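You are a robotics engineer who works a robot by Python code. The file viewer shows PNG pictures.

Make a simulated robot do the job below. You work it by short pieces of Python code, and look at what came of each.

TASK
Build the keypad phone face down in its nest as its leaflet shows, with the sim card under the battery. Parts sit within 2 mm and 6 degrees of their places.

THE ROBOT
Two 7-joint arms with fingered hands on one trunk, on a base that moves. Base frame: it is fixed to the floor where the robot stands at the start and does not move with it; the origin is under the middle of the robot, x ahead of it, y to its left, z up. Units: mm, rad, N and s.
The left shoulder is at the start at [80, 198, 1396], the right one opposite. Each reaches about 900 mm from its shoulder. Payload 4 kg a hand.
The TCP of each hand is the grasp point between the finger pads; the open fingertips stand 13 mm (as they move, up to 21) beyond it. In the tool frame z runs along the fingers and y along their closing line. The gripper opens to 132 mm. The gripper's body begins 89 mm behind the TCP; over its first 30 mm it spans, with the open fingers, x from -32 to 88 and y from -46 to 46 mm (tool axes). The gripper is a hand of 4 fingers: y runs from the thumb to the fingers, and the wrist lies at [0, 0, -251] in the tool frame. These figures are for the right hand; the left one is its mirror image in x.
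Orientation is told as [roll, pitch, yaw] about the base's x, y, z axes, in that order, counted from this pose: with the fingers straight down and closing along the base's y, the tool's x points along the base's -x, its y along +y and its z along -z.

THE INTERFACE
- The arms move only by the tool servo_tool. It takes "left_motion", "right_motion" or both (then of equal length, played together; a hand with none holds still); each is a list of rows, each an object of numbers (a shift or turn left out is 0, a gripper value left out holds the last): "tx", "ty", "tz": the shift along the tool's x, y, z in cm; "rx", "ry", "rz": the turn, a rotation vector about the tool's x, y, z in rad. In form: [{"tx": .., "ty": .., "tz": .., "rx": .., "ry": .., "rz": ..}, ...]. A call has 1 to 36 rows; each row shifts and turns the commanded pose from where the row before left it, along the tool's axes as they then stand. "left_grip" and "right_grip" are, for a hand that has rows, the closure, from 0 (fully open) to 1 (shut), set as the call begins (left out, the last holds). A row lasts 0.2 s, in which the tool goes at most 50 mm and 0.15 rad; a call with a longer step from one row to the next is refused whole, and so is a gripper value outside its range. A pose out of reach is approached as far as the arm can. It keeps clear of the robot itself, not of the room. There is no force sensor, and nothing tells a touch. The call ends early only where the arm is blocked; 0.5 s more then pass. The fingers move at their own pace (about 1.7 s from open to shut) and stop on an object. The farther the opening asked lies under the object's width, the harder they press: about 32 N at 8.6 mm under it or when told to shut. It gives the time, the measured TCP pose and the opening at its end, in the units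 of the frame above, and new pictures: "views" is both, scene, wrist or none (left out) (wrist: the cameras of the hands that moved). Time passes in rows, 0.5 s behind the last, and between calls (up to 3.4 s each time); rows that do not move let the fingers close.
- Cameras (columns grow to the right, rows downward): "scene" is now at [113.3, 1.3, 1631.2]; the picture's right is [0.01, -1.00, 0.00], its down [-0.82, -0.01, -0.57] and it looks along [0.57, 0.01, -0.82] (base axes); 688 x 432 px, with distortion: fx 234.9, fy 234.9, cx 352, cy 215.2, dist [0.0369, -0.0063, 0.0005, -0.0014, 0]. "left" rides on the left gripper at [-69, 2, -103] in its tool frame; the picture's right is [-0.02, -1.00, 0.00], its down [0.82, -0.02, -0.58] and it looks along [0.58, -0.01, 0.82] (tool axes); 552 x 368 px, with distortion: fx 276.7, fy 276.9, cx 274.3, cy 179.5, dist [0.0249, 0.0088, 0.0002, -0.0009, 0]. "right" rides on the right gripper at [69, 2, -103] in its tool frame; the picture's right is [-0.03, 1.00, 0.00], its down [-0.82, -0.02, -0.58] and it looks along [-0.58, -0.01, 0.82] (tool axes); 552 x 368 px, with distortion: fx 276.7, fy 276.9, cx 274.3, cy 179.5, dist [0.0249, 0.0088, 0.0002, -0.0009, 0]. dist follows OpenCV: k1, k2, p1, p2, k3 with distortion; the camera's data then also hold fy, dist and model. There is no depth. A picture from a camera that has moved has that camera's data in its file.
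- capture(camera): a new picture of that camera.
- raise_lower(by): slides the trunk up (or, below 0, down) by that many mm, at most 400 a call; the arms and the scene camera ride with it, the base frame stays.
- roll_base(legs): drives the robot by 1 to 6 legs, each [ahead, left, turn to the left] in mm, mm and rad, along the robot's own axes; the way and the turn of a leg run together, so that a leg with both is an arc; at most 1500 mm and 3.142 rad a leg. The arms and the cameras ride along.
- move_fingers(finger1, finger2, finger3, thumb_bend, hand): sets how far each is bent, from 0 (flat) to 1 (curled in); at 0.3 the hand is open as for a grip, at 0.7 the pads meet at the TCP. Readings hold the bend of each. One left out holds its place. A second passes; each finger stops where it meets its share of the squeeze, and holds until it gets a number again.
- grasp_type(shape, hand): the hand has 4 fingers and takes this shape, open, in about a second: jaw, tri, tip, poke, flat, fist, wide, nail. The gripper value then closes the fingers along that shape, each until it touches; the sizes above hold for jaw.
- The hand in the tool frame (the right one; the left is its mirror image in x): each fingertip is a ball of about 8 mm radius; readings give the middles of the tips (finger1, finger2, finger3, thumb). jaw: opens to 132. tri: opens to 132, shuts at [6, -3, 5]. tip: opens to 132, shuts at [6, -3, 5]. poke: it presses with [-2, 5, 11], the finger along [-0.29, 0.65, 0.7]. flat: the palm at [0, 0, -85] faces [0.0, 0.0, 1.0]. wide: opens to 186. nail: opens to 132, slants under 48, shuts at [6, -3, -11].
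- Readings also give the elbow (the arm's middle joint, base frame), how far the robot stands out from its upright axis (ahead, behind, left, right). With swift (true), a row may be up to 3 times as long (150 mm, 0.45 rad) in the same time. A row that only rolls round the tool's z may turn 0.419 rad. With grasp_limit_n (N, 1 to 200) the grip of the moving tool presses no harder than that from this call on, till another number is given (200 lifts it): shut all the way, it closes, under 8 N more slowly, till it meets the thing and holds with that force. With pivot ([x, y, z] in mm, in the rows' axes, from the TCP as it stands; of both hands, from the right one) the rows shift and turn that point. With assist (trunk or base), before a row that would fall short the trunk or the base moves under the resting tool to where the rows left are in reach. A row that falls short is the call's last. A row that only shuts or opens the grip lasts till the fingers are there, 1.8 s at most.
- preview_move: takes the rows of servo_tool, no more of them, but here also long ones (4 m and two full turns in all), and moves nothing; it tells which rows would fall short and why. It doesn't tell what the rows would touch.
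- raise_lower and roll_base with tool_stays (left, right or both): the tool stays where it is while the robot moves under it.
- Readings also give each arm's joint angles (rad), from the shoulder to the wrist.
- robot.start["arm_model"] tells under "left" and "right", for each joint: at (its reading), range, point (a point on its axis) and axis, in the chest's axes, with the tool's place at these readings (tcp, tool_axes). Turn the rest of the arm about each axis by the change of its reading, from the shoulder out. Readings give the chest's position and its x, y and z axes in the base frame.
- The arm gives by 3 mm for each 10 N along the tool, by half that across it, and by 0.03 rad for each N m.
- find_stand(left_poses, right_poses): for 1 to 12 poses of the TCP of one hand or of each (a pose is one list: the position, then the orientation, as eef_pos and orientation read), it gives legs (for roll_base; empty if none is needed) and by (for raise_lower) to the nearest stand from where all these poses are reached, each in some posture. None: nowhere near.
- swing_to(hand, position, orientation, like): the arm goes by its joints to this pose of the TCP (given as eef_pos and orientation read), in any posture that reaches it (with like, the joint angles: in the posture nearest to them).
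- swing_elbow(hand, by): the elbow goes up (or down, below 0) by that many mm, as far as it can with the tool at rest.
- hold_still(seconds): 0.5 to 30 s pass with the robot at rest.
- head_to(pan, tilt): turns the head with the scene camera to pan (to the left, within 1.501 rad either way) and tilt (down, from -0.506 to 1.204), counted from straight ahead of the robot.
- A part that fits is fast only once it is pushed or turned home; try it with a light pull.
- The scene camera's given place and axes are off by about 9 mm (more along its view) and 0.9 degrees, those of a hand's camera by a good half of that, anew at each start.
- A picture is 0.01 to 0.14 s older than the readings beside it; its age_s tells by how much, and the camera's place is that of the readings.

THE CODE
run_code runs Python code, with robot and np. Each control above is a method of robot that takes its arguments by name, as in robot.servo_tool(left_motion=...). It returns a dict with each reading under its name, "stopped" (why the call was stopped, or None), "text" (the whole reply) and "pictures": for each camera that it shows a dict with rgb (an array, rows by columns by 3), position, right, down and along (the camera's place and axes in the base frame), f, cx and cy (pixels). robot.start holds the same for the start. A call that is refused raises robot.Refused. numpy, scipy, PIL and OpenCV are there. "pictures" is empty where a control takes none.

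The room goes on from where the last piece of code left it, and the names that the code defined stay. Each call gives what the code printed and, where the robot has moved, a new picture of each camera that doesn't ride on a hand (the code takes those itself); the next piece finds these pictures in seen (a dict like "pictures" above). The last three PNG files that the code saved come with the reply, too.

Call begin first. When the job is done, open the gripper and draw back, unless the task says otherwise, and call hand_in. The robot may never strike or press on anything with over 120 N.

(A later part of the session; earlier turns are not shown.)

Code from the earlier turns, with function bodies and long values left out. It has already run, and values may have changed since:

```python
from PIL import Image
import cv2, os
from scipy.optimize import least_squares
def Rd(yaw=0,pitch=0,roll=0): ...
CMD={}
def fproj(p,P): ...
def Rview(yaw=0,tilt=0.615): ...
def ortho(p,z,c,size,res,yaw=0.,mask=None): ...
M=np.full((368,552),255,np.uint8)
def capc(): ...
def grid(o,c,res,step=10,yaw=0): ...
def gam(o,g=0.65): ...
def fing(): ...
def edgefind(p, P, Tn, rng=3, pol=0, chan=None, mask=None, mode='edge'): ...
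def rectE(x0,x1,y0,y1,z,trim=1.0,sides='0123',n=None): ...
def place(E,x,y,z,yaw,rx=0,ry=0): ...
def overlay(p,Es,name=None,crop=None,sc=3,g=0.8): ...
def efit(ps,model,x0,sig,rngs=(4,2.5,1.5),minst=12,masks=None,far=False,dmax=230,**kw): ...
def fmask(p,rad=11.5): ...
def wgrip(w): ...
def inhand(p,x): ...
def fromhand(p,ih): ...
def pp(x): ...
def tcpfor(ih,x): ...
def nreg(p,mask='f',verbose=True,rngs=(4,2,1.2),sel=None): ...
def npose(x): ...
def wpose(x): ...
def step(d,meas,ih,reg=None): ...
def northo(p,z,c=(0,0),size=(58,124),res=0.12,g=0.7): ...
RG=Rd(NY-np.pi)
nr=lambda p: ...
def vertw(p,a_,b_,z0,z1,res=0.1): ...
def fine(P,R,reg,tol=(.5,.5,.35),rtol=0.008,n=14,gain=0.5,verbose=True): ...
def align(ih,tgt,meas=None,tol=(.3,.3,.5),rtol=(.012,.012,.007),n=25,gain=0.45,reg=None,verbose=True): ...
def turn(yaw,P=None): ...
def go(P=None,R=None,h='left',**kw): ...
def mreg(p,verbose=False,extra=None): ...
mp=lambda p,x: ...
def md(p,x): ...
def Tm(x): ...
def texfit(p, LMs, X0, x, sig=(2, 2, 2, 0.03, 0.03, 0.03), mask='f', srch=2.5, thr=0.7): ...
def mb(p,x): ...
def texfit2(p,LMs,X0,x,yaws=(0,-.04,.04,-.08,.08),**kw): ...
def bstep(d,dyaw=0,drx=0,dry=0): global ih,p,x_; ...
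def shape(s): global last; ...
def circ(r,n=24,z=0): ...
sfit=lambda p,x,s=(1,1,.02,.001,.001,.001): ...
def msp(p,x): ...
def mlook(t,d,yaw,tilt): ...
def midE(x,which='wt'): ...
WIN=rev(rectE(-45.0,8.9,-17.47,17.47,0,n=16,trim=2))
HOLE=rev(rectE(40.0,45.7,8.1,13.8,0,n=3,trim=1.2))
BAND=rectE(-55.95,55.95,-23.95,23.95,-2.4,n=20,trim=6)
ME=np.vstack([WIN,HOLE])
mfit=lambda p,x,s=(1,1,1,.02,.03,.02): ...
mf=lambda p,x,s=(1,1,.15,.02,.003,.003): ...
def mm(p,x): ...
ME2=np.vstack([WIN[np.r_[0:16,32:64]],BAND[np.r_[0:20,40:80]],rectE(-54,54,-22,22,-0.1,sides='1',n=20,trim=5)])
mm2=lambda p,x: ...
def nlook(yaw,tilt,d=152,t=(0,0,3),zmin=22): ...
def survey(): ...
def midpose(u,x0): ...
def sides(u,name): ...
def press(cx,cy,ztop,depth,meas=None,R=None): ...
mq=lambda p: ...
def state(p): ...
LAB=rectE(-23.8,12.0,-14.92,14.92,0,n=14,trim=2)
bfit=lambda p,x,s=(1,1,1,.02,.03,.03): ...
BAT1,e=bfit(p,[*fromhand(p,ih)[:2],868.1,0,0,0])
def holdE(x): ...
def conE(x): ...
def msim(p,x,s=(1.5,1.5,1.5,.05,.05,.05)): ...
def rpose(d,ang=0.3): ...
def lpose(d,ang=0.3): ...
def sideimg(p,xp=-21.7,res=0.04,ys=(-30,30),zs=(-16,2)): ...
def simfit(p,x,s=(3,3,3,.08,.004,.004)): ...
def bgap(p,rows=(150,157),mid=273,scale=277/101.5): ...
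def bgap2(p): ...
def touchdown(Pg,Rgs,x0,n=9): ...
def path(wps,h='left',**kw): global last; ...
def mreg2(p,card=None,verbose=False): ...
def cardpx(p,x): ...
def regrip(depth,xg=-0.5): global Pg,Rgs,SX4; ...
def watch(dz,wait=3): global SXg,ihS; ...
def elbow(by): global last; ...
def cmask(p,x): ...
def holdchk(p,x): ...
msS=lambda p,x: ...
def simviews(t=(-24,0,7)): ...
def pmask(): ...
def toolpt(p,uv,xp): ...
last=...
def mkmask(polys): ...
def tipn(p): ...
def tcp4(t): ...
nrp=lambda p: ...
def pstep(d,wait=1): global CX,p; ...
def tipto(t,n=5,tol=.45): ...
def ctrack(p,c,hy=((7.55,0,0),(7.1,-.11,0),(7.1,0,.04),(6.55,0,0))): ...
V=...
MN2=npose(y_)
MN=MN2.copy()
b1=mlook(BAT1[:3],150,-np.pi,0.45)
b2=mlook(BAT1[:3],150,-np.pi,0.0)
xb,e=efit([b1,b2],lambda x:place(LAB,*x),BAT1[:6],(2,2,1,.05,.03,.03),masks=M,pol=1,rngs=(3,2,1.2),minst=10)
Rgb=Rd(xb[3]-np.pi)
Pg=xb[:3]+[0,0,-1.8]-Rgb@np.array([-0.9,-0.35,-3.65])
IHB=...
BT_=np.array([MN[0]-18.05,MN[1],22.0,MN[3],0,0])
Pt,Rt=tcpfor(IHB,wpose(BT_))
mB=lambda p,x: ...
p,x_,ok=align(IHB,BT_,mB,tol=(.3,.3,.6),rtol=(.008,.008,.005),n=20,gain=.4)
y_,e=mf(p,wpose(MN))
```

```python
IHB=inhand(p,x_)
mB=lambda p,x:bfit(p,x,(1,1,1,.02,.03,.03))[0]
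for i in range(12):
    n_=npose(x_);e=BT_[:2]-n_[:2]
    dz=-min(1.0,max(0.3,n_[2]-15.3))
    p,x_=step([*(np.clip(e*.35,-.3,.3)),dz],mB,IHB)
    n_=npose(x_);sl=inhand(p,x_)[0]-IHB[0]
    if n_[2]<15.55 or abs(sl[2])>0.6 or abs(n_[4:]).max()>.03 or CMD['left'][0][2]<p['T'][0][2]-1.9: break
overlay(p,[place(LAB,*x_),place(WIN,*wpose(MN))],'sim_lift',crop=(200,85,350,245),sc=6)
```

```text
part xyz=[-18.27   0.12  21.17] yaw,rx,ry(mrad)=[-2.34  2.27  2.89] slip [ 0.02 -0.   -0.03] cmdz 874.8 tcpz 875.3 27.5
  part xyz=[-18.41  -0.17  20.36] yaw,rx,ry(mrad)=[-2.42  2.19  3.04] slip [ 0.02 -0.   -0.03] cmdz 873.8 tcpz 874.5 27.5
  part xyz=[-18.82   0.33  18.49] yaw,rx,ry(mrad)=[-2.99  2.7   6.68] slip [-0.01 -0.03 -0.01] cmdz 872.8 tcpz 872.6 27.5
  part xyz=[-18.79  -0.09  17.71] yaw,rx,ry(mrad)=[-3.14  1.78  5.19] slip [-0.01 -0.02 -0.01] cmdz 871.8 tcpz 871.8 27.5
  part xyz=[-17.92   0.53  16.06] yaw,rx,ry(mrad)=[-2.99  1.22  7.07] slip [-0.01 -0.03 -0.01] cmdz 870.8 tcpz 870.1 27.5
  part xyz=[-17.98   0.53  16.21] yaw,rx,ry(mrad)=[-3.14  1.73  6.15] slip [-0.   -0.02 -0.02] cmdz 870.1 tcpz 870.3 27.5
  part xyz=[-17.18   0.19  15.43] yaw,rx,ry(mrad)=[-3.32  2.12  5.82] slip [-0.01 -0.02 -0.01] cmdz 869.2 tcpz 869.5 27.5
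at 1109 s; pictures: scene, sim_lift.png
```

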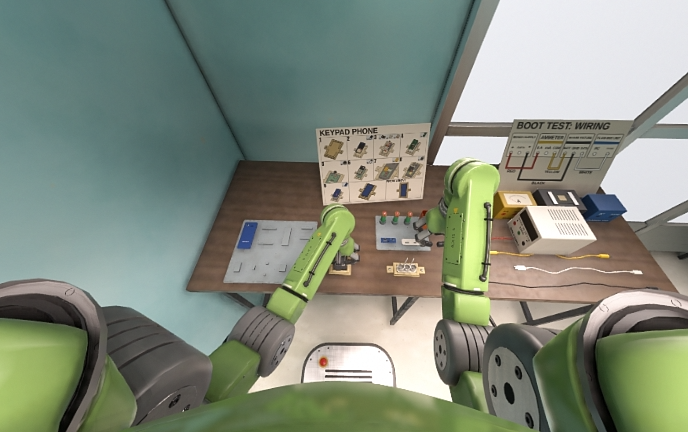

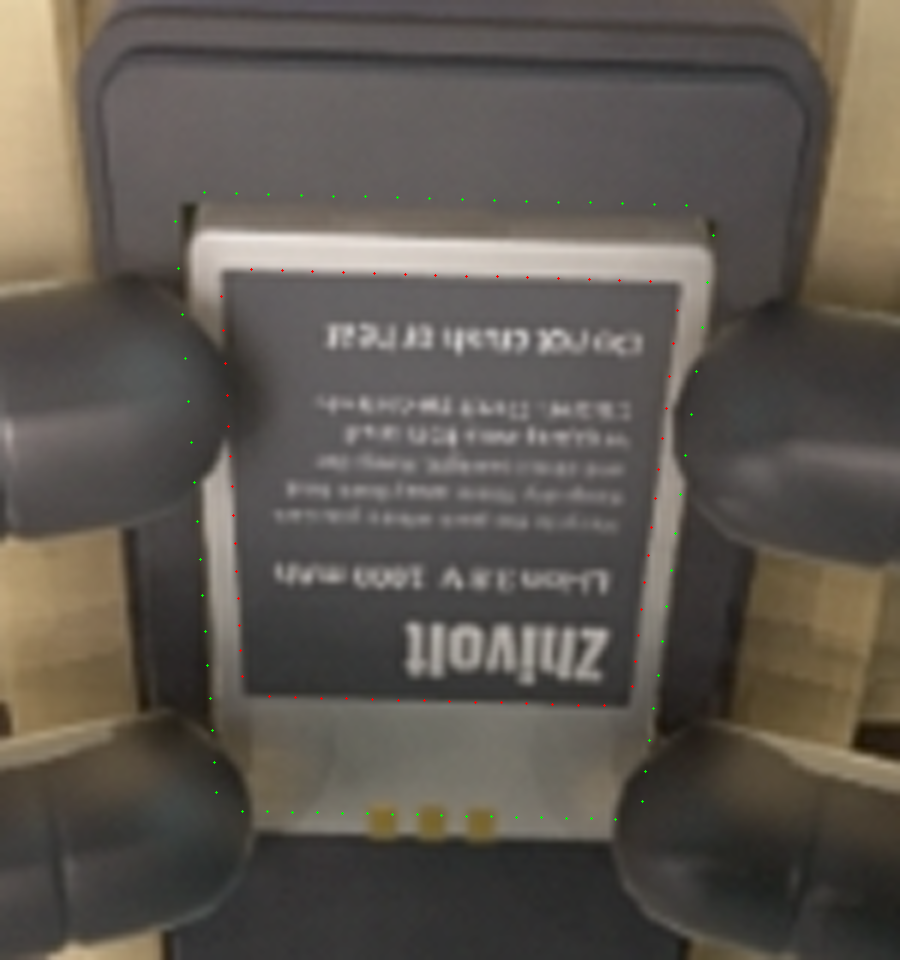

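```python
p,x_=step([-.6,-.2,0],mB,IHB)
go(grip=wgrip(35),wait=6,quiet=True)
p=nr(capc());x_,e=bfit(p,x_-[0,0,1.5,0,0,0],(1,1,2,.02,.03,.03));print(pp(npose(x_)),e)
go(CMD['left'][0]+[0,0,8],step=4,wait=1,quiet=True)
p=nr(capc());x_,e=bfit(p,x_,(1,1,2,.02,.03,.03));print(pp(npose(x_)),e)
y_,e=mf(p,wpose(MN+[.4,.2,0,0,0,0]));print('frame',pp(npose(y_)),e)
overlay(p,[place(LAB,*x_),place(WIN,*y_)],'sim_lift',crop=(200,75,350,235),sc=6)
```

```text
part xyz=[-17.76  -0.6   15.26] yaw,rx,ry(mrad)=[-3.22  1.52  4.85] slip [ 0.   -0.02 -0.03] cmdz 869.2 tcpz 869.4 27.5
xyz=[-17.64  -0.59  12.95] yaw,rx,ry(mrad)=[-2.61  8.1  -2.02] (56, 0.04)
xyz=[-17.67  -0.55  12.99] yaw,rx,ry(mrad)=[-3.02 -0.73 -0.92] (56, 0.04)
frame xyz=[ 0.63 -0.1  13.44] yaw,rx,ry(mrad)=[-5.49 -2.88  1.73] (104, 0.16)
at 1112 s; pictures: scene, sim_lift.png
```

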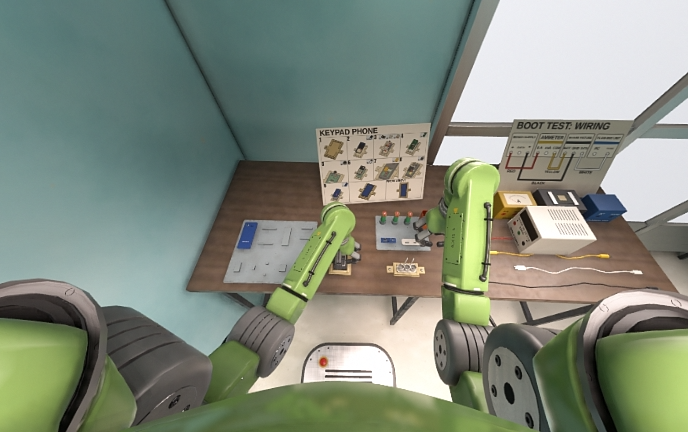

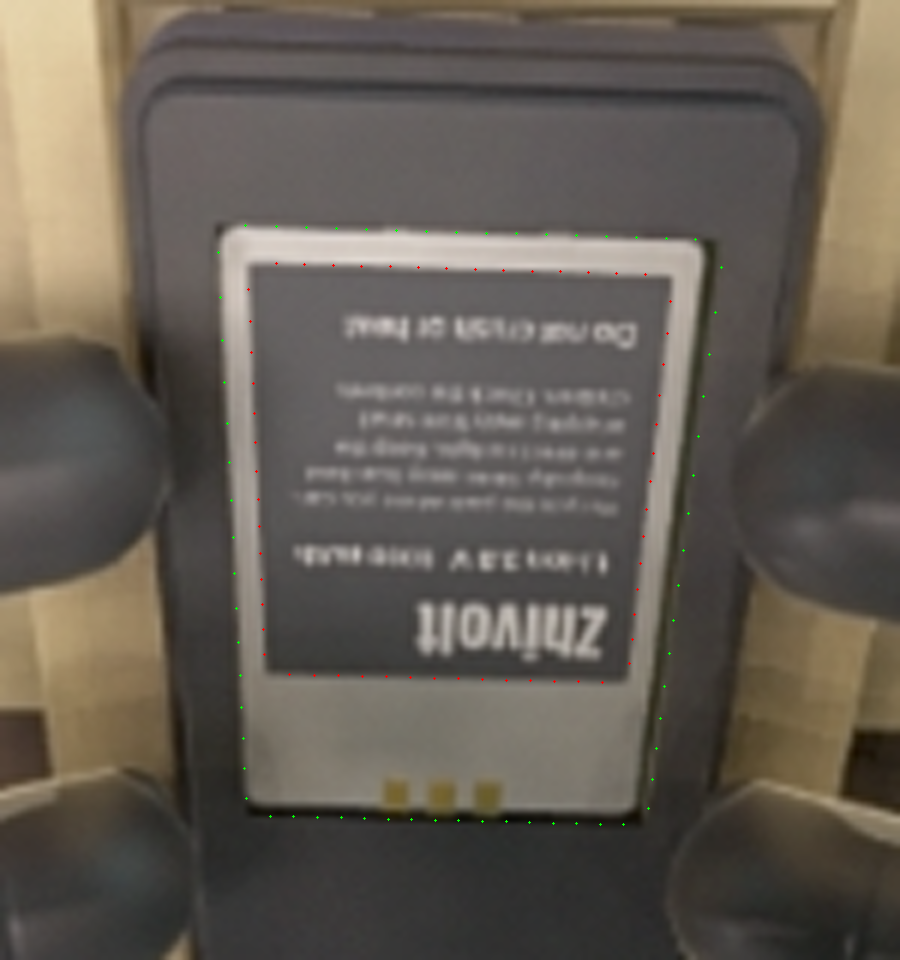

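```python
BN=npose(x_)
go(grip=wgrip(6),lim=20,wait=6,quiet=True)
mm_=lambda p:pp(npose(bfit(p,wpose(BN),(1,1,2,.02,.03,.03))[0]))
p=press(BN[0],BN[1],13.0,4.5,mm_)
go(CMD['left'][0]+[0,0,25],quiet=True);shape('wide')
U=survey()
y_,e=midpose(U,wpose(MN+[.8,0,0,0,0,0]));print('frame',pp(npose(y_)),e);MN=npose(y_)
xb,e=efit(U,lambda x:place(LAB,*x),wpose(BN),(2,2,1,.05,.03,.03),masks=M,pol=1,rngs=(3,2,1.2),minst=10);print('battery',pp(npose(xb)),e)
Image.fromarray(northo(U[3],13.3,(0,0),(70,135),0.12)).save('top.png')
```

```text
cmd 0.0 tcp [-17.68  -1.15   9.98] contact z 9.3 xyz=[-17.68  -0.56  12.93] yaw,rx,ry(mrad)=[-6.62 -3.35 -2.78] 5.5 [-12.1 -11.2 -11.2 -10.8]
cmd 1.1 tcp [-17.7   -1.43   9.19] contact z 9.3 xyz=[-17.66  -0.21  13.11] yaw,rx,ry(mrad)=[-3.72  5.14 -4.2 ] 6.1 [-12.1 -11.2 -11.2 -10.8]
cmd 2.2 tcp [-17.68  -1.56   9.12] contact z 9.3 xyz=[-17.63  -0.22  13.07] yaw,rx,ry(mrad)=[-6.94  0.58 -4.02] 6.2 [-12.1 -11.2 -11.2 -11.1]
cmd 3.4 tcp [-17.58  -1.8    9.13] contact z 9.3 xyz=[-17.6   -0.25  13.03] yaw,rx,ry(mrad)=[-2.43  8.55 -4.59] 5.8 [-12.1 -11.2 -11.2 -11.4]
cmd 4.5 tcp [-17.63  -1.51   8.87] contact z 9.3 xyz=[-17.58  -0.18  13.04] yaw,rx,ry(mrad)=[-7.44 -1.32 -3.78] 6.9 [-12.1 -11.2 -11.2 -11.6]
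nreg 168 [-0.04  0.51  0.79  0.61  1.35 -1.56] 0.07 sd [0.16 0.16 0.05]
nreg 178 [ 0.32 -1.63 -0.75 -0.38 -0.33  0.08] 0.09 sd [0.07 0.12 0.1 ]
nreg 96 [-0.47  0.47 -1.43 -1.05 -0.43  1.08] 0.07 sd [0.1  0.16 0.21]
nreg 178 [-0.97  0.3  -0.26  0.23  1.02 -1.53] 0.09 sd [0.12 0.14 0.09]
nreg 94 [ 0.72  1.05 -0.48 -0.08  0.22  0.72] 0.05 sd [0.1  0.17 0.22]
frame xyz=[ 1.18  0.24 12.73] yaw,rx,ry(mrad)=[ -6.46 -13.12  -2.63] (234, 0.14)
battery xyz=[-17.55  -0.2   12.95] yaw,rx,ry(mrad)=[-3.77 -4.2   1.94] (280, 0.1)
at 1138 s; pictures: scene, top.png
```

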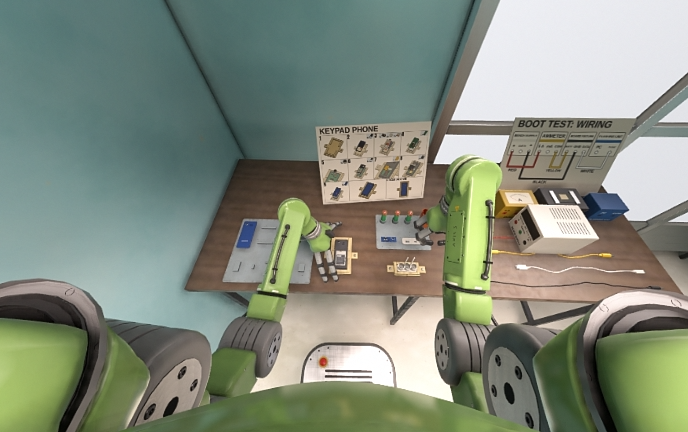

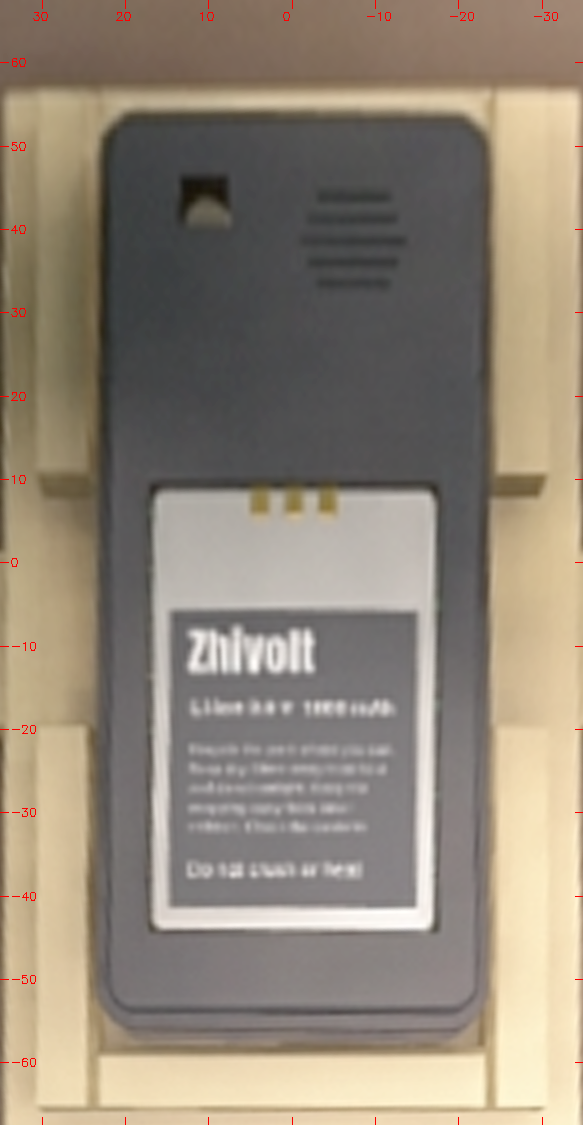

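```python
print(np.array(ME).shape,np.array(ME2).shape,np.array(WIN).shape,np.array(HOLE).shape,np.array(BAND).shape)
for nm_ in ('ME','ME2','HOLE','BAND'):
    E=np.array(globals()[nm_]);print(nm_,np.unique(np.round(E[:,2],1)),E[:,:2].min(0),E[:,:2].max(0))
E2=np.array(ME2);OUT=E2[(abs(E2[:,1])>19)|(abs(E2[:,0])>50)]
E1=np.array(ME);OUT1=E1[(abs(E1[:,1])>19)|(abs(E1[:,0])>50)|(E1[:,0]>30)]
for nm_,E in (('ME2 outer',OUT),('ME outer',OUT1),('hole',np.array(HOLE))):
    for vs,x0 in ((V,MN2),(U,np.r_[.6,-.15,13.45,-.005,0,0])):
        x0=np.r_[x0[:2],13.45,x0[3],0,0]
        y_,e=efit(vs,lambda x:place(E,*x),wpose(x0),(1,1,.02,.02,.0005,.0005),rngs=(2,1.5,1.2),masks=M,minst=8);print(nm_,len(E),pp(npose(y_)),e)
y_=wpose([.6,-.15,13.45,-.005,0,0])
overlay(U[0],[place(E2,*y_)],'full',crop=(180,30,380,330),sc=4,g=.6)
```

```text
(76, 6) (128, 6) (64, 6) (12, 6) (80, 6)
ME [0.] [-45.   -17.47] [45.7  17.47]
ME2 [-2.4 -0.1  0. ] [-55.95 -23.95] [54.   23.95]
HOLE [0.] [40.   8.1] [45.7 13.8]
BAND [-2.4] [-55.95 -23.95] [55.95 23.95]
ME2 outer 80 xyz=[-0.35 -0.27 13.5 ] yaw,rx,ry(mrad)=[ 2.62 -0.19 -0.02] (291, 0.19)
ME2 outer 80 xyz=[ 0.53 -0.25 13.41] yaw,rx,ry(mrad)=[-1.53 -0.3  -0.37] (266, 0.23)
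ME outer 12 xyz=[-0.2  -0.11 13.45] yaw,rx,ry(mrad)=[-1.85  0.02 -0.11] (44, 0.16)
ME outer 12 xyz=[ 0.71 -0.29 13.44] yaw,rx,ry(mrad)=[-2.18 -0.03  0.13] (49, 0.24)
hole 12 xyz=[-0.2  -0.11 13.45] yaw,rx,ry(mrad)=[-1.85  0.02 -0.11] (44, 0.16)
hole 12 xyz=[ 0.71 -0.29 13.44] yaw,rx,ry(mrad)=[-2.18 -0.03  0.13] (49, 0.24)
at 1138 s; pictures: full.png
```

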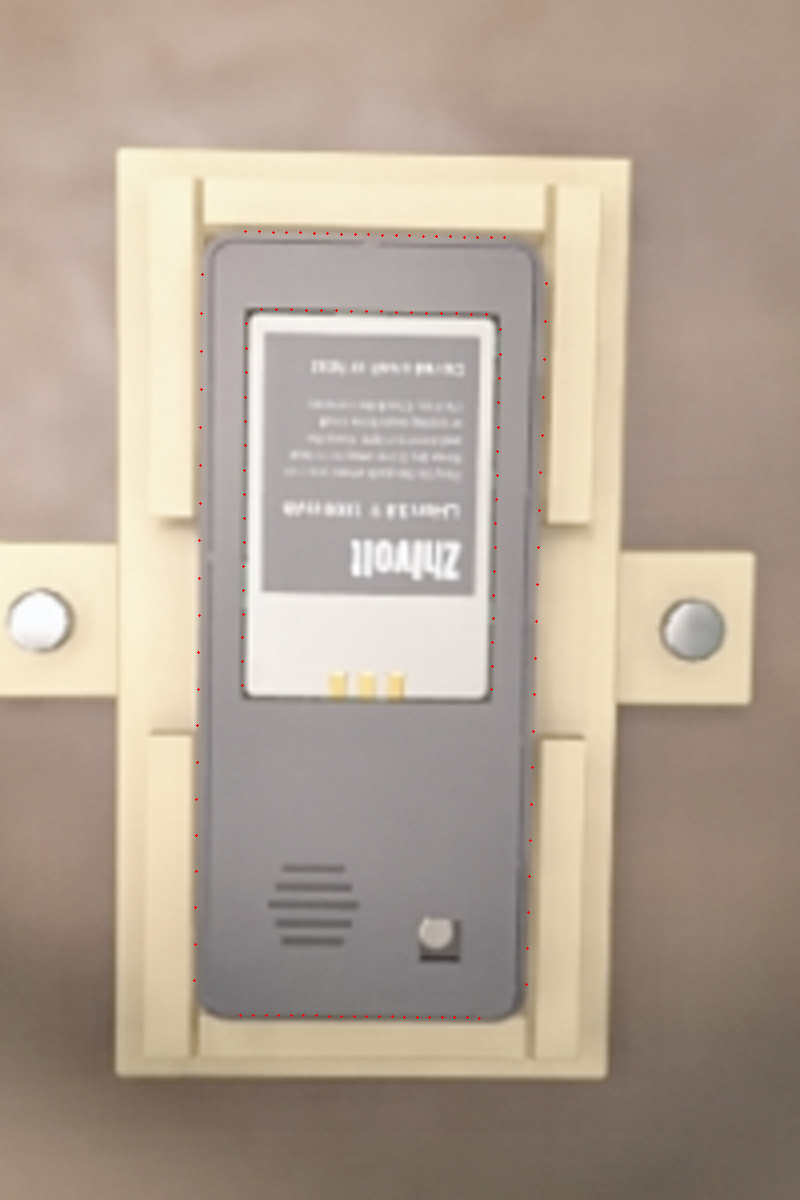

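```python
MN=np.array([0.58,-0.2,13.45,-0.004,0,0])
turn(-np.pi,[-40,60,970])
go([0,320,960],RG,quiet=True)
tc=[11.4,329,864]
C=[mlook(tc,150,-np.pi,0.55),mlook(tc,160,-np.pi,0.1),mlook([-20,329,864],130,-np.pi,-0.25)]
turn(-np.pi/2,[10,320,950]);C.append(mlook(tc,145,-np.pi/2,-0.4));C.append(mlook(tc,150,-np.pi/2,0.25))
Image.fromarray(grid(gam(ortho(C[0],865.8,tc[:2],(66,128),0.11),.7),tc[:2],0.11,step=10)).save('top.png')
overlay(C[3],[],'full',crop=(100,90,450,260),sc=4,g=.6)
overlay(C[2],[],'map2',crop=(180,90,380,260),sc=5,g=.6)
```

```text
mreg 12 11 [-0.39 -0.01  0.23  0.15  0.17  0.56] 0.19
mreg 11 11 [ 0.2   0.12 -0.19  0.28 -0.07 -0.28] 0.11
mreg 11 10 [ 0.57 -0.82  0.44 -0.17 -0.21  0.1 ] 0.1
left P=[  7.54 310.1  895.1 ] rpy=[0.049, 0.4, -1.555] w=185.8 err=[-3.3   0.66 10.42] rerr=[0.0, -0.045, -0.003] q=[0.169, -0.192, 1.154, 0.611, 0.157, -1.759, 0.396] stop=None
Traceback (most recent call last):
  File "code176", line 7, in <module>
    turn(-np.pi/2,[10,320,950]);C.append(mlook(tc,145,-np.pi/2,-0.4));C.append(mlook(tc,150,-np.pi/2,0.25))
                                         ~~~~~^^^^^^^^^^^^^^^^^^^^^^
  File "code83", line 11, in mlook
    go(P,Rv,wait=2,quiet=True);p=mreg(capc(),True);return p
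    ~~^^^^^^^^^^^^^^^^^^^^^^^^
  File "code54", line 10, in go
    return _go2(P,R,h=h,**kw)
  File "code46", line 7, in go
    status(h);sync(h);raise RuntimeError('fell short: '+r_['text'][:200])
                      ^^^^^^^^^^^^^^^^^^^^^^^^^^^^^^^^^^^^^^^^^^^^^^^^^^^
RuntimeError: fell short: clock: 1154.2
left_eef_pos: [745.9, 165.0, 895.1]
left_orientation: [0.049, 0.4, -1.845]
left_width: 185.8
left_shape: wide
left_bend: [0.02, 0.02, 0.02, 0.0]
left_fingertips: [[-17.9, 101.2, -12.8],
at 1154 s; pictures: scene
```

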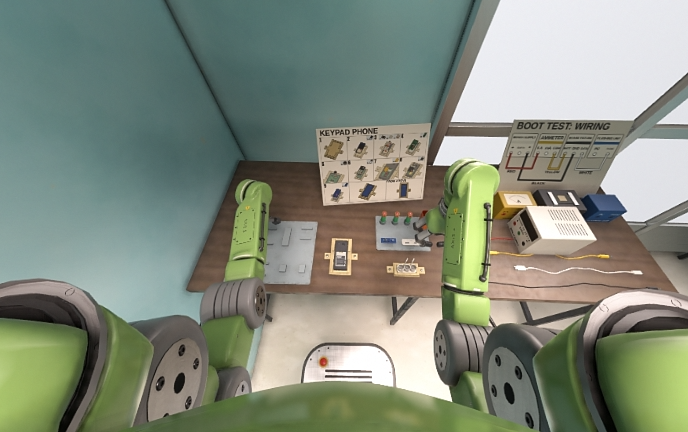

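```python
go(wait=2,quiet=True);C.append(mreg(capc(),True))
go(CMD['left'][0]+[0,0,20],Rview(-np.pi/2,-0.1),quiet=True)
C.append(mlook(tc,150,-np.pi/2,0.25))
Image.fromarray(grid(gam(ortho(C[0],865.8,tc[:2],(66,128),0.11),.7),tc[:2],0.11,step=10)).save('top.png')
overlay(C[3],[],'full',crop=(100,110,450,270),sc=4,g=.6)
overlay(C[2],[],'map2',crop=(180,90,380,260),sc=5,g=.6)
```

```text
mreg 11 11 [ 1.09  0.2  -0.12  0.25 -0.83  0.41] 0.11
mreg 15 15 [-0.34 -0.59 -0.21 -0.18  0.02 -0.18] 0.09
at 1157 s; pictures: scene, top.png, full.png, map2.png
```

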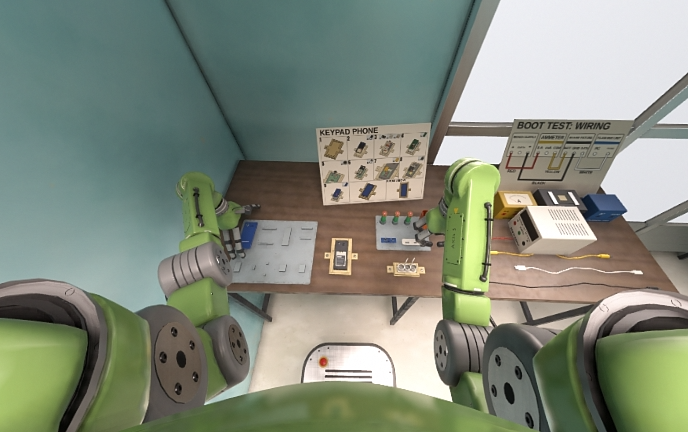

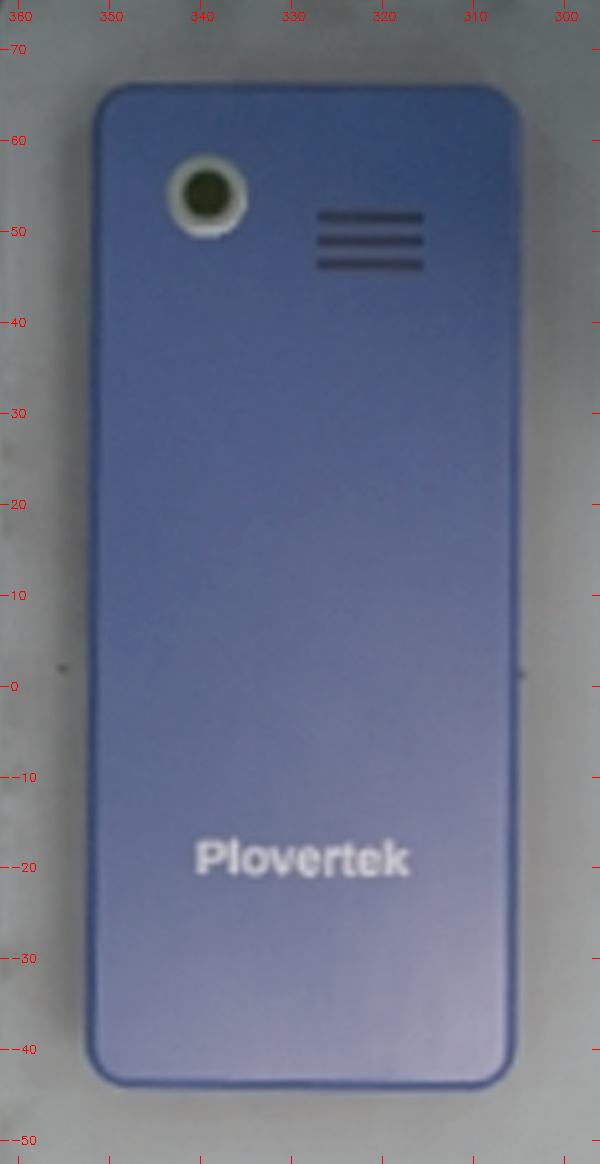

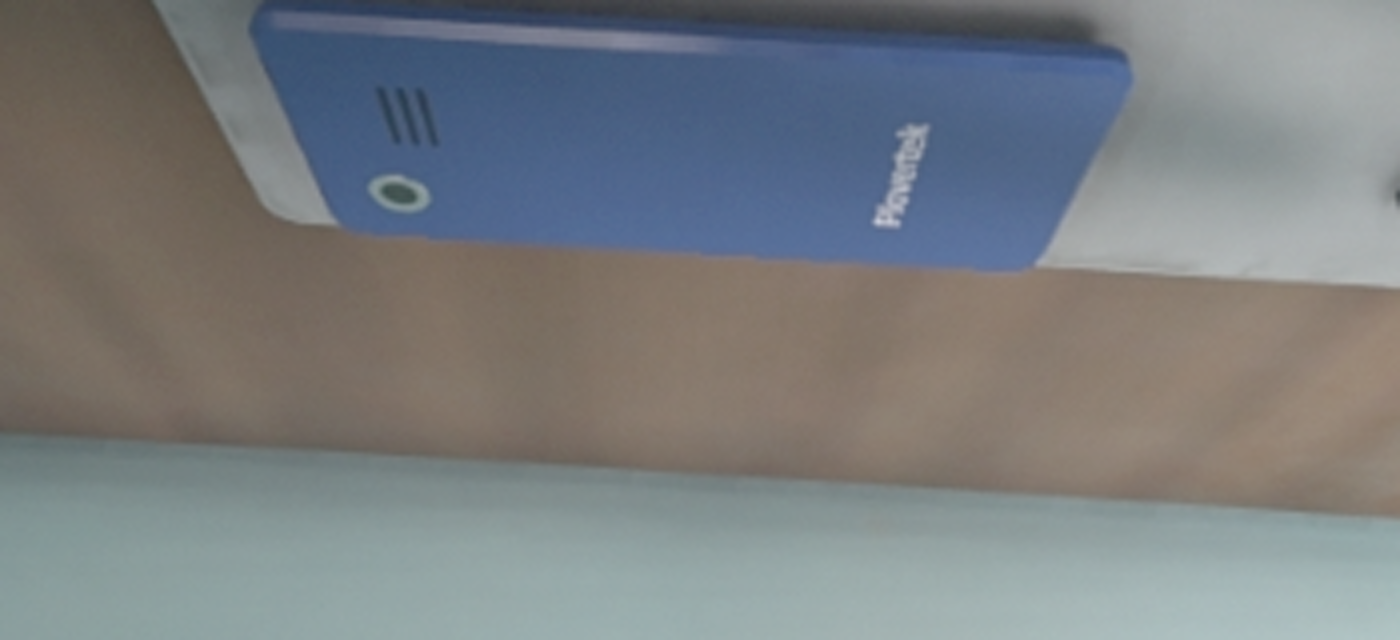

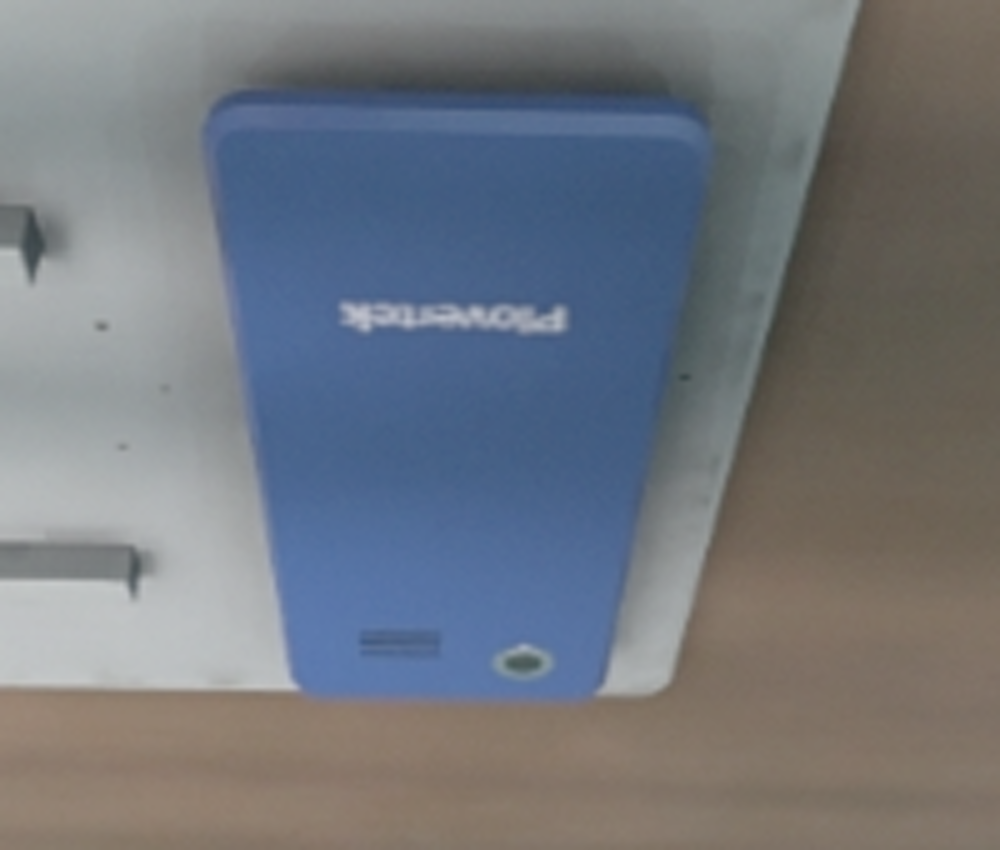

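```python
# top height from the lettering and the grille
def zscan(c,size,vs,zs=np.arange(863.5,868,.1)):
    sc=[]
    for z in zs:
        O=[cv2.GaussianBlur(ortho(q_,z,c,size,0.15)[...,0].astype(np.float32),(0,0),1.5) for q_ in vs];O=[(o-o.mean())/o.std() for o in O]
        sc.append(np.mean([(O[i]*O[j]).mean() for i in range(len(O)) for j in range(i)]))
    i=np.argmax(sc);return round(zs[i],2),round(sc[i],3)
print(zscan((-19,328.7),(28,8),C),zscan((49,321.3),(15,10),[C[0],C[1],C[3],C[4]]),zscan((53.7,339.2),(11,11),[C[0],C[1],C[3],C[4]]))
Image.fromarray(np.concatenate([vertw(C[3],(-50,305.2),(72,304.3),857,870,0.1)[:,:1200],vertw(C[4],(-50,305.2),(72,304.3),857,870,0.1)[:,:1200],np.pad(vertw(C[2],(-44.6,360),(-44.6,298),857,870,0.1)[:,:600],((0,0),(0,600),(0,0)))],0)).save('sides.png')
```

```text
(np.float64(865.8), np.float32(0.939)) (np.float64(865.5), np.float32(0.864)) (np.float64(865.7), np.float32(0.909))
at 1157 s; pictures: sides.png
```

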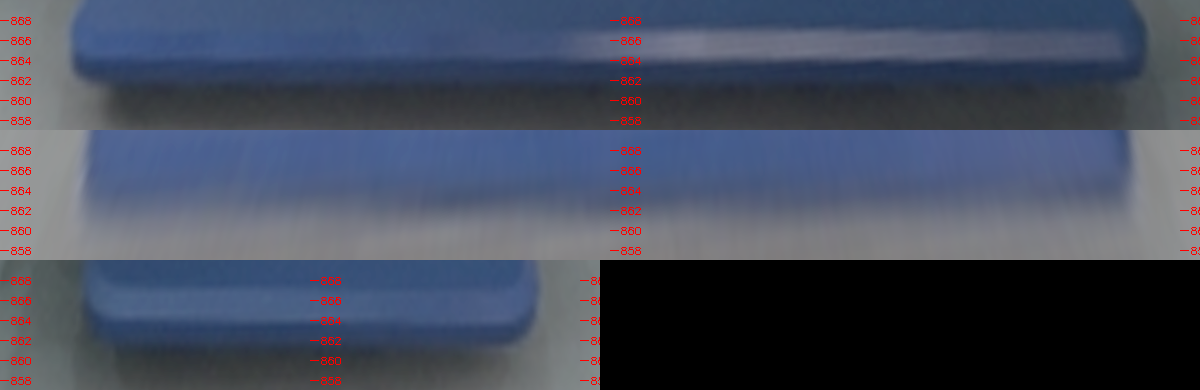

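```python
def covE(p,x,L=55.95,W=23.95,ins=1.2):
    Es=[place(np.vstack([rectE(-L+i,L-i,-W+i,W-i,z,trim=7-i,sides='02',n=24),rectE(-L+i,L-i,-W+i,W-i,z,trim=7-i,sides='13',n=12)]),*x[:6]) for i,z in((0,-4.1),(0,-1.8),(ins,0))]
    out=np.c_[Es[0][:,4],-Es[0][:,3]];cam=p['position']
    k=np.argmax([((E[:,:2]-cam[:2])*out).sum(1)/(cam[2]-E[:,2]) for E in Es],0)
    return np.array(Es)[k,np.arange(len(k))]
def covfit(ps,x0,sig,masks=None,rngs=(3,2,1.2),chan=(-.5,-.5,1),minst=8,pol=None,sel=None):
    x0=np.array(x0,float);sig=np.array(sig,float);x=x0.copy();pol=CPOL if pol is None else pol
    mod=lambda p,x:covE(p,x,*x[6:]) 
    for rng in rngs:
        ob=[]
        for p in ps:
            E=mod(p,x);q,n,st=edgefind(p,E[:,:3],E[:,3:6],rng,mask=fmask(p,10) if masks is None else masks,chan=chan,pol=pol);ok=st>minst
            if sel is not None: ok&=sel
            ob.append((q,n,ok))
        res=lambda x:np.concatenate([((fproj(p,mod(p,x)[:,:3])-q)*n).sum(1)[ok] for p,(q,n,ok) in zip(ps,ob)])
        def f(z):
            e=res(x0+z*sig)/(0.2*rng);return np.r_[np.sign(e)*np.sqrt(np.log1p(e*e)),z]
        x=x0+least_squares(f,(x-x0)/sig).x*sig
    e=res(x);return x,(len(e),round(float(np.median(abs(e))),2))
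CPOL=-1
x0=[11.2,328.7,865.7,-.008,0,0,55.95,23.95,1.2]
for vs in (C,C[:1],C[1:3],C[3:]):
    x_,e=covfit(vs,x0,(1,1,.05,.02,.002,.001,.5,.5,.5),masks=M);print(pp(x_),x_[6:],e)
    if len(vs)==5: CV0=x_[:6].copy();CD=x_[6:].copy()
LMC=[(np.array([a,b,865.7]),C) for a,b in [(-19,337.5),(-19,332),(-19,326),(-19,320),(49,326),(49,316.5),(53.7,339.2),(51,341.5),(56,336.5)]]
for q_ in C: x_,e=texfit(q_,LMC,CV0,CV0,mask=M,sig=(1,1,1,.02,.005,.01));print(pp(x_),e)
overlay(C[1],[covE(C[1],CV0,*CD),[X for X,_ in LMC]],'full',crop=(180,30,380,290),sc=4,g=.7)
```

```text
xyz=[ 11.05 328.61 865.86] yaw,rx,ry(mrad)=[-7.3  -0.78  1.29] [55.86 23.86  1.63] (360, 0.09)
xyz=[ 10.92 328.51 865.7 ] yaw,rx,ry(mrad)=[-6.18 -0.41  0.46] [55.99 24.01  1.2 ] (72, 0.06)
xyz=[ 11.11 328.56 865.68] yaw,rx,ry(mrad)=[-7.88 -0.68 -0.16] [55.63 23.86  1.37] (144, 0.05)
xyz=[ 11.02 328.86 865.66] yaw,rx,ry(mrad)=[-6.78  1.01  0.05] [55.97 23.8   1.54] (144, 0.07)
xyz=[ 11.05 328.61 865.86] yaw,rx,ry(mrad)=[-7.32 -0.75  1.24] (9, 0.01)
xyz=[ 11.04 328.61 865.88] yaw,rx,ry(mrad)=[-7.19 -0.63  1.31] (9, 0.01)
xyz=[ 11.03 328.61 865.87] yaw,rx,ry(mrad)=[-7.27 -0.81  1.27] (9, 0.01)
xyz=[ 11.05 328.6  865.86] yaw,rx,ry(mrad)=[-7.62 -0.47  1.13] (9, 0.02)
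xyz=[ 11.04 328.61 865.86] yaw,rx,ry(mrad)=[-7.32 -0.4   1.03] (9, 0.03)
at 1157 s; pictures: full.png
```

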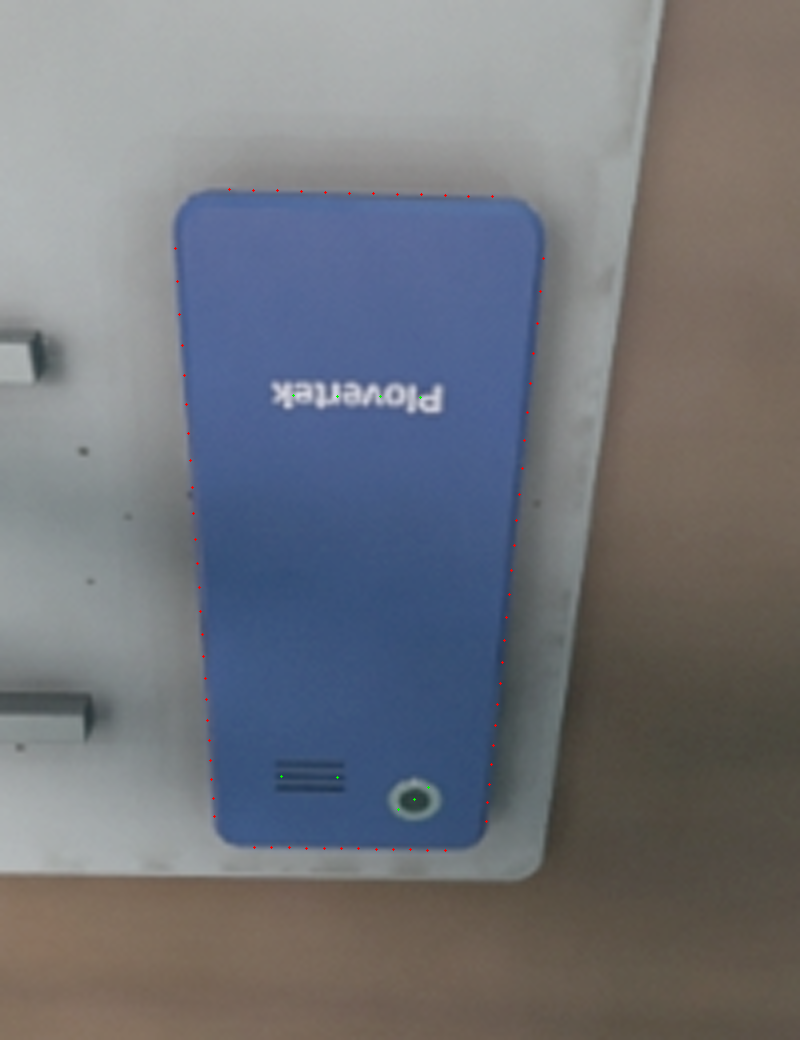

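```python
CV0=np.array([11.03,328.6,865.72,-.0073,0,0]);CD=np.array([55.9,23.88,1.45])
def mC(p,x,s=(1,1,1,.02,.01,.01),v=False):
    a,e=texfit(p,LMC,CV0,x,sig=s,srch=2.5)
    if v: print('   tex',e)
    return a
turn(-np.pi,[10,325,935]);shape('nail');go(grip=wgrip(46.5),lim=8,wait=8,quiet=True);fing()
Rgc=Rd(CV0[3]-np.pi);Pg=CV0[:3]+[0,0,-2.6]-Rgc@np.array([-0.9,-0.35,-3.4])
go(Pg+[0,0,12],Rgc,step=15,wait=2,quiet=True)
p=fine(Pg+[0,0,6.5],Rgc,mreg,tol=(.7,.6,.8),rtol=.006,n=8)
go(CMD['left'][0]-[0,0,4.5],step=2,wait=1,quiet=True)
p=fine(Pg,Rgc,mreg,tol=(.8,.5,.3),rtol=.006,n=14)
x_=mC(p,CV0,v=True);print(pp(x_),inhand(p,x_)[0])
x2,e=covfit([p],np.r_[CV0,CD],(1,1,1,.02,.01,.01,.001,.001,.001));print(pp(x2),e)
overlay(p,[covE(p,x_,*CD)],'full',sc=2)
```

```text
nail 47.5 [0.6, 0.6, 0.6, 0.42] [[-18.0, 30.6, -11.1], [17.2, 30.7, -11.2], [17.8, -31.2, -10.3], [-17.9, -31.4, -11.4]]
  fine 0 [-2.57  0.81 -2.75] [ 0.08 -2.71 -7.83]
  fine 1 [0.77 0.77 0.51] [-0.12 -2.45  2.12]
  fine 2 [0.64 0.71 0.18] [-0.42 -2.19  2.21]
  fine 3 [-0.25 -0.8  -0.28] [-0.71 -3.6   1.39]
  fine 4 [ 0.76 -0.27 -0.25] [-0.9  -3.06  0.66]
  fine 5 [-0.33  0.39 -0.36] [-0.64 -2.25  1.45]
  fine 0 [ 0.03  0.7  -1.17] [ 0.31 -4.56  2.2 ]
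  fine 1 [-0.4   0.24 -1.14] [-1.24  5.56  0.67]
  fine 2 [-0.69 -0.29  0.4 ] [-0.34  4.59 -0.38]
  fine 3 [ 0.12  0.5  -0.97] [-0.63  4.97  1.65]
  fine 4 [ 0.41  0.22 -0.64] [ 0.39 -6.4   2.13]
  fine 5 [ 0.28  0.19 -0.84] [ 0.17 -5.74  2.03]
  fine 6 [ 0.09 -0.27  0.13] [2.06 3.87 1.15]
   tex (9, 0.05)
xyz=[ 11.05 328.57 865.75] yaw,rx,ry(mrad)=[-8.05 -1.83 -0.98] [-0.77 -0.04 -6.17]
xyz=[ 11.33 328.5  865.69] yaw,rx,ry(mrad)=[-8.1  -4.2   5.08] (58, 0.06)
at 1174 s; pictures: scene, full.png
```

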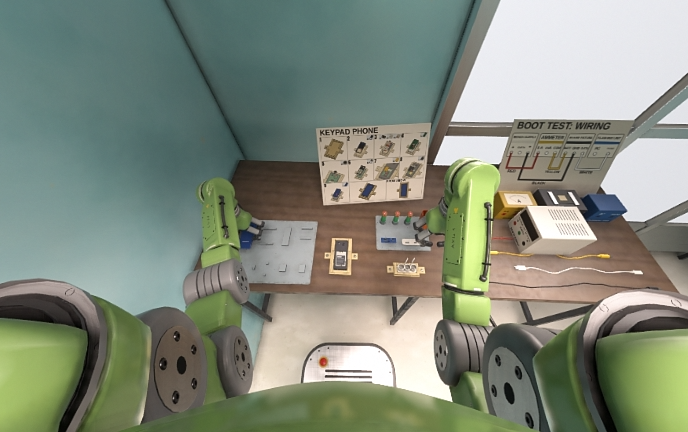

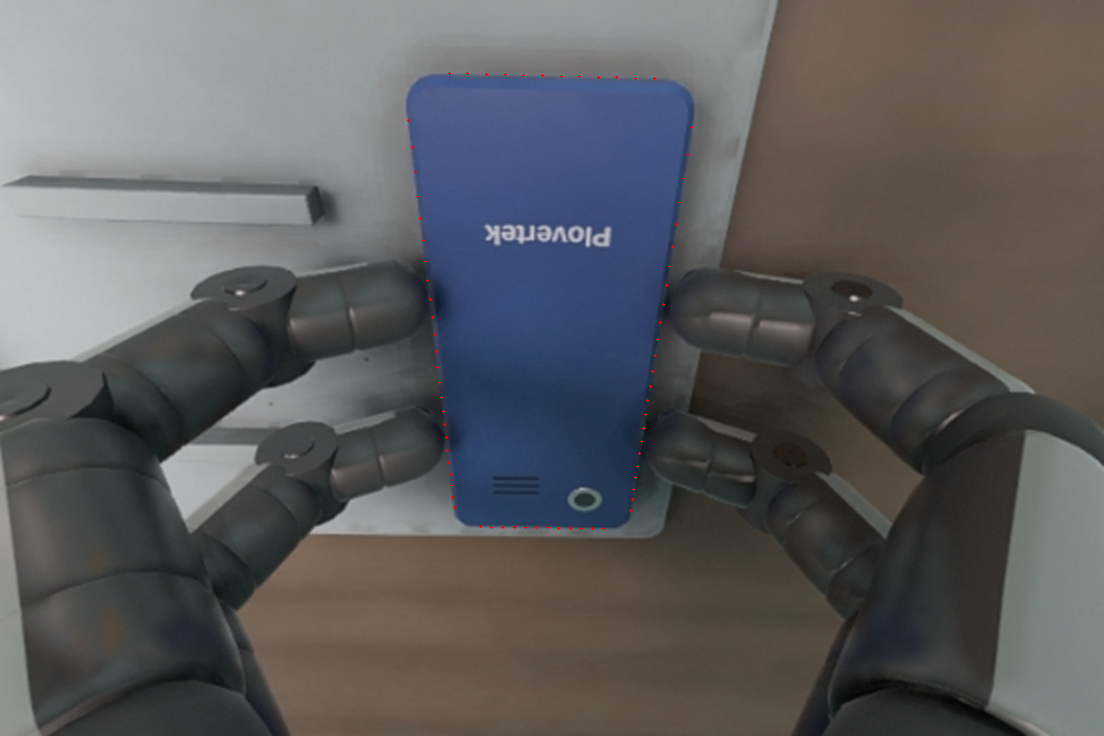

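```python
go(grip=1.0,lim=6,wait=10,quiet=True);fing()
p=mreg(capc());x_=mC(p,CV0,v=True);IHC=inhand(p,x_);print(pp(x_),IHC[0])
for dz in (2,2,2,0,0):
    go(CMD['left'][0]+[0,0,dz],step=2,wait=2 if dz else 8,quiet=True)
    p=mreg(capc());x_=mC(p,fromhand(p,IHC),(1,1,1.5,.02,.03,.03));IHC=inhand(p,x_);print(pp(x_),IHC[0],last['left_width'])
overlay(p,[covE(p,x_,*CD)],'full',sc=2)
```

```text
nail 40.6 [0.62, 0.62, 0.62, 0.46] [[-18.1, 28.2, -12.0], [18.3, 28.3, -10.8], [18.2, -28.2, -10.2], [-17.6, -28.3, -11.5]]
   tex (9, 0.05)
xyz=[ 11.01 328.42 865.81] yaw,rx,ry(mrad)=[-12.88  -2.76  -1.15] [-1.02 -0.35 -5.78]
mreg 5 3 [-0.52 -1.11 -0.58 -0.32  0.21 -0.08] 0.55
xyz=[ 10.29 328.59 867.75] yaw,rx,ry(mrad)=[-12.17  -3.84  -1.42] [-1.02 -0.35 -5.74] 40.6
mreg 5 2 [-0.14 -0.48 -0.34 -0.14  0.08 -0.03] 0.97
xyz=[  9.57 328.74 869.48] yaw,rx,ry(mrad)=[-12.27  -5.19  -2.1 ] [-1.01 -0.35 -5.71] 40.6
mreg 6 2 [-0.8  -0.22 -0.62 -0.1   0.3   0.07] 1.08
xyz=[  9.36 328.37 870.01] yaw,rx,ry(mrad)=[-11.61  -4.86  -3.5 ] [-1.01 -0.35 -5.72] 40.6
mreg 6 2 [-0.76 -0.3  -0.63 -0.12  0.28  0.07] 1.09
xyz=[  9.36 328.38 870.01] yaw,rx,ry(mrad)=[-11.61  -4.74  -3.17] [-1.02 -0.35 -5.73] 40.6
mreg 6 1 [-0.78 -0.39 -0.67 -0.14  0.29  0.05] 1.09
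xyz=[  9.36 328.38 869.83] yaw,rx,ry(mrad)=[-11.8   -9.91   3.18] [-0.99 -0.43 -5.6 ] 39.9
at 1183 s; pictures: scene, full.png
```

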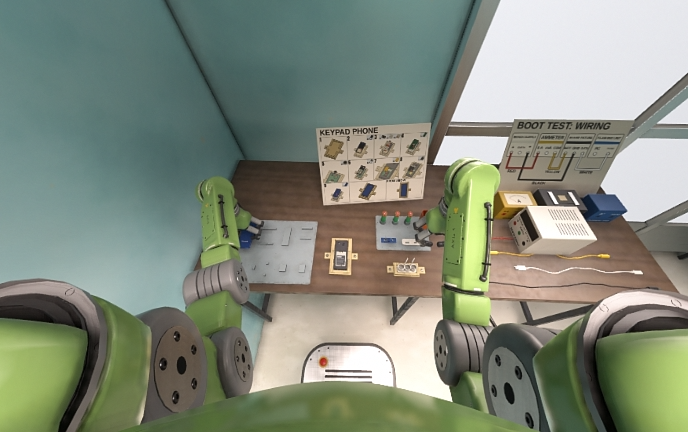

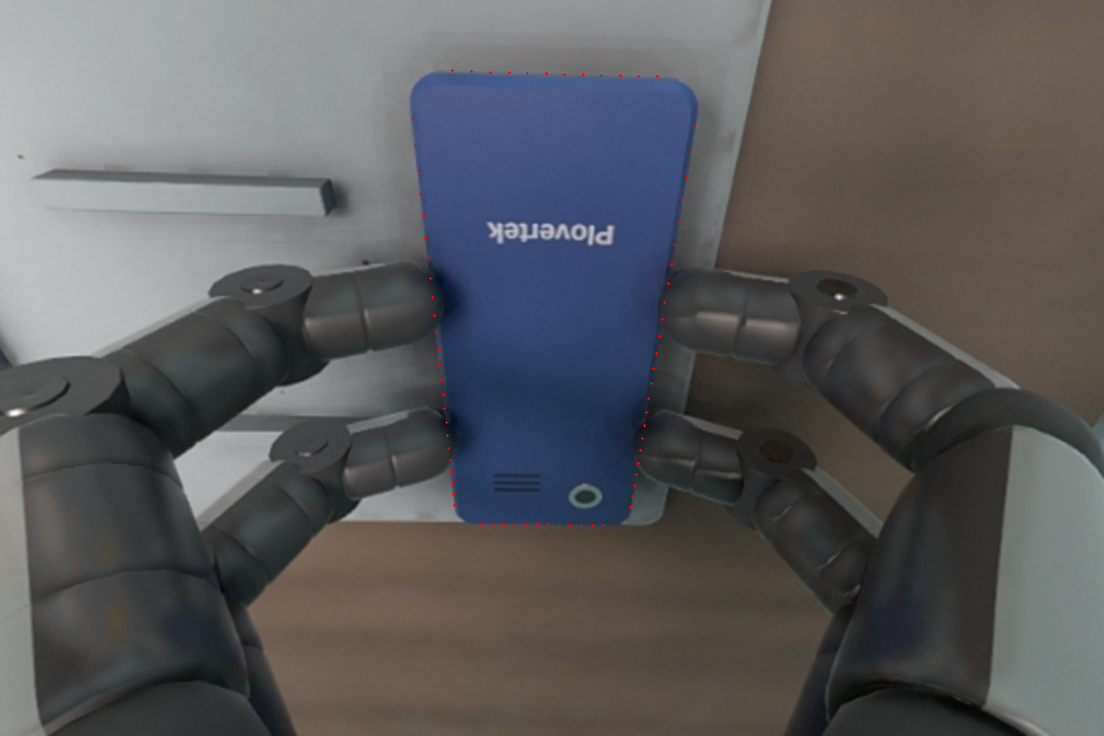

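```python
zs_=[]
for i in range(3):
    go(wait=8,quiet=True);p=capc();x_=mC(p,fromhand(p,IHC),(1,1,1.5,.02,.03,.03));IHC=inhand(p,x_);zs_.append(IHC[0][2]);print(pp(x_),IHC[0],last['left_width'])
if zs_[-1]<-5.4 and zs_[-1]-zs_[0]<.12:
    CT_=np.array([MN[0],MN[1],19.2,MN[3],0,0])
    Pt,Rt=tcpfor(IHC,wpose(CT_))
    go(CMD['left'][0]+[0,0,25],step=10,quiet=True)
    go(np.r_[Pt[:2],CMD['left'][0][2]],Rt,step=25,wait=2,quiet=True);print(last['left_joint angles'])
    p=nreg(capc());x_=mC(p,fromhand(p,IHC),(1,1,1.5,.02,.03,.03),True);IHC=inhand(p,x_);print(pp(npose(x_)),IHC[0])
    overlay(p,[covE(p,x_,*CD),p['nE'],place(OUT,*wpose(MN))],'full',sc=2)
```

```text
xyz=[ 10.15 328.78 870.55] yaw,rx,ry(mrad)=[-11.99 -10.78   3.33] [-1.02 -0.42 -5.62] 39.9
xyz=[ 10.18 328.78 870.51] yaw,rx,ry(mrad)=[-11.89 -11.73   2.81] [-1.   -0.43 -5.58] 39.9
xyz=[ 10.16 328.55 870.35] yaw,rx,ry(mrad)=[-11.66  -0.52  -1.03] [-1.01 -0.2  -5.42] 40.1
at 1189 s; pictures: scene
```

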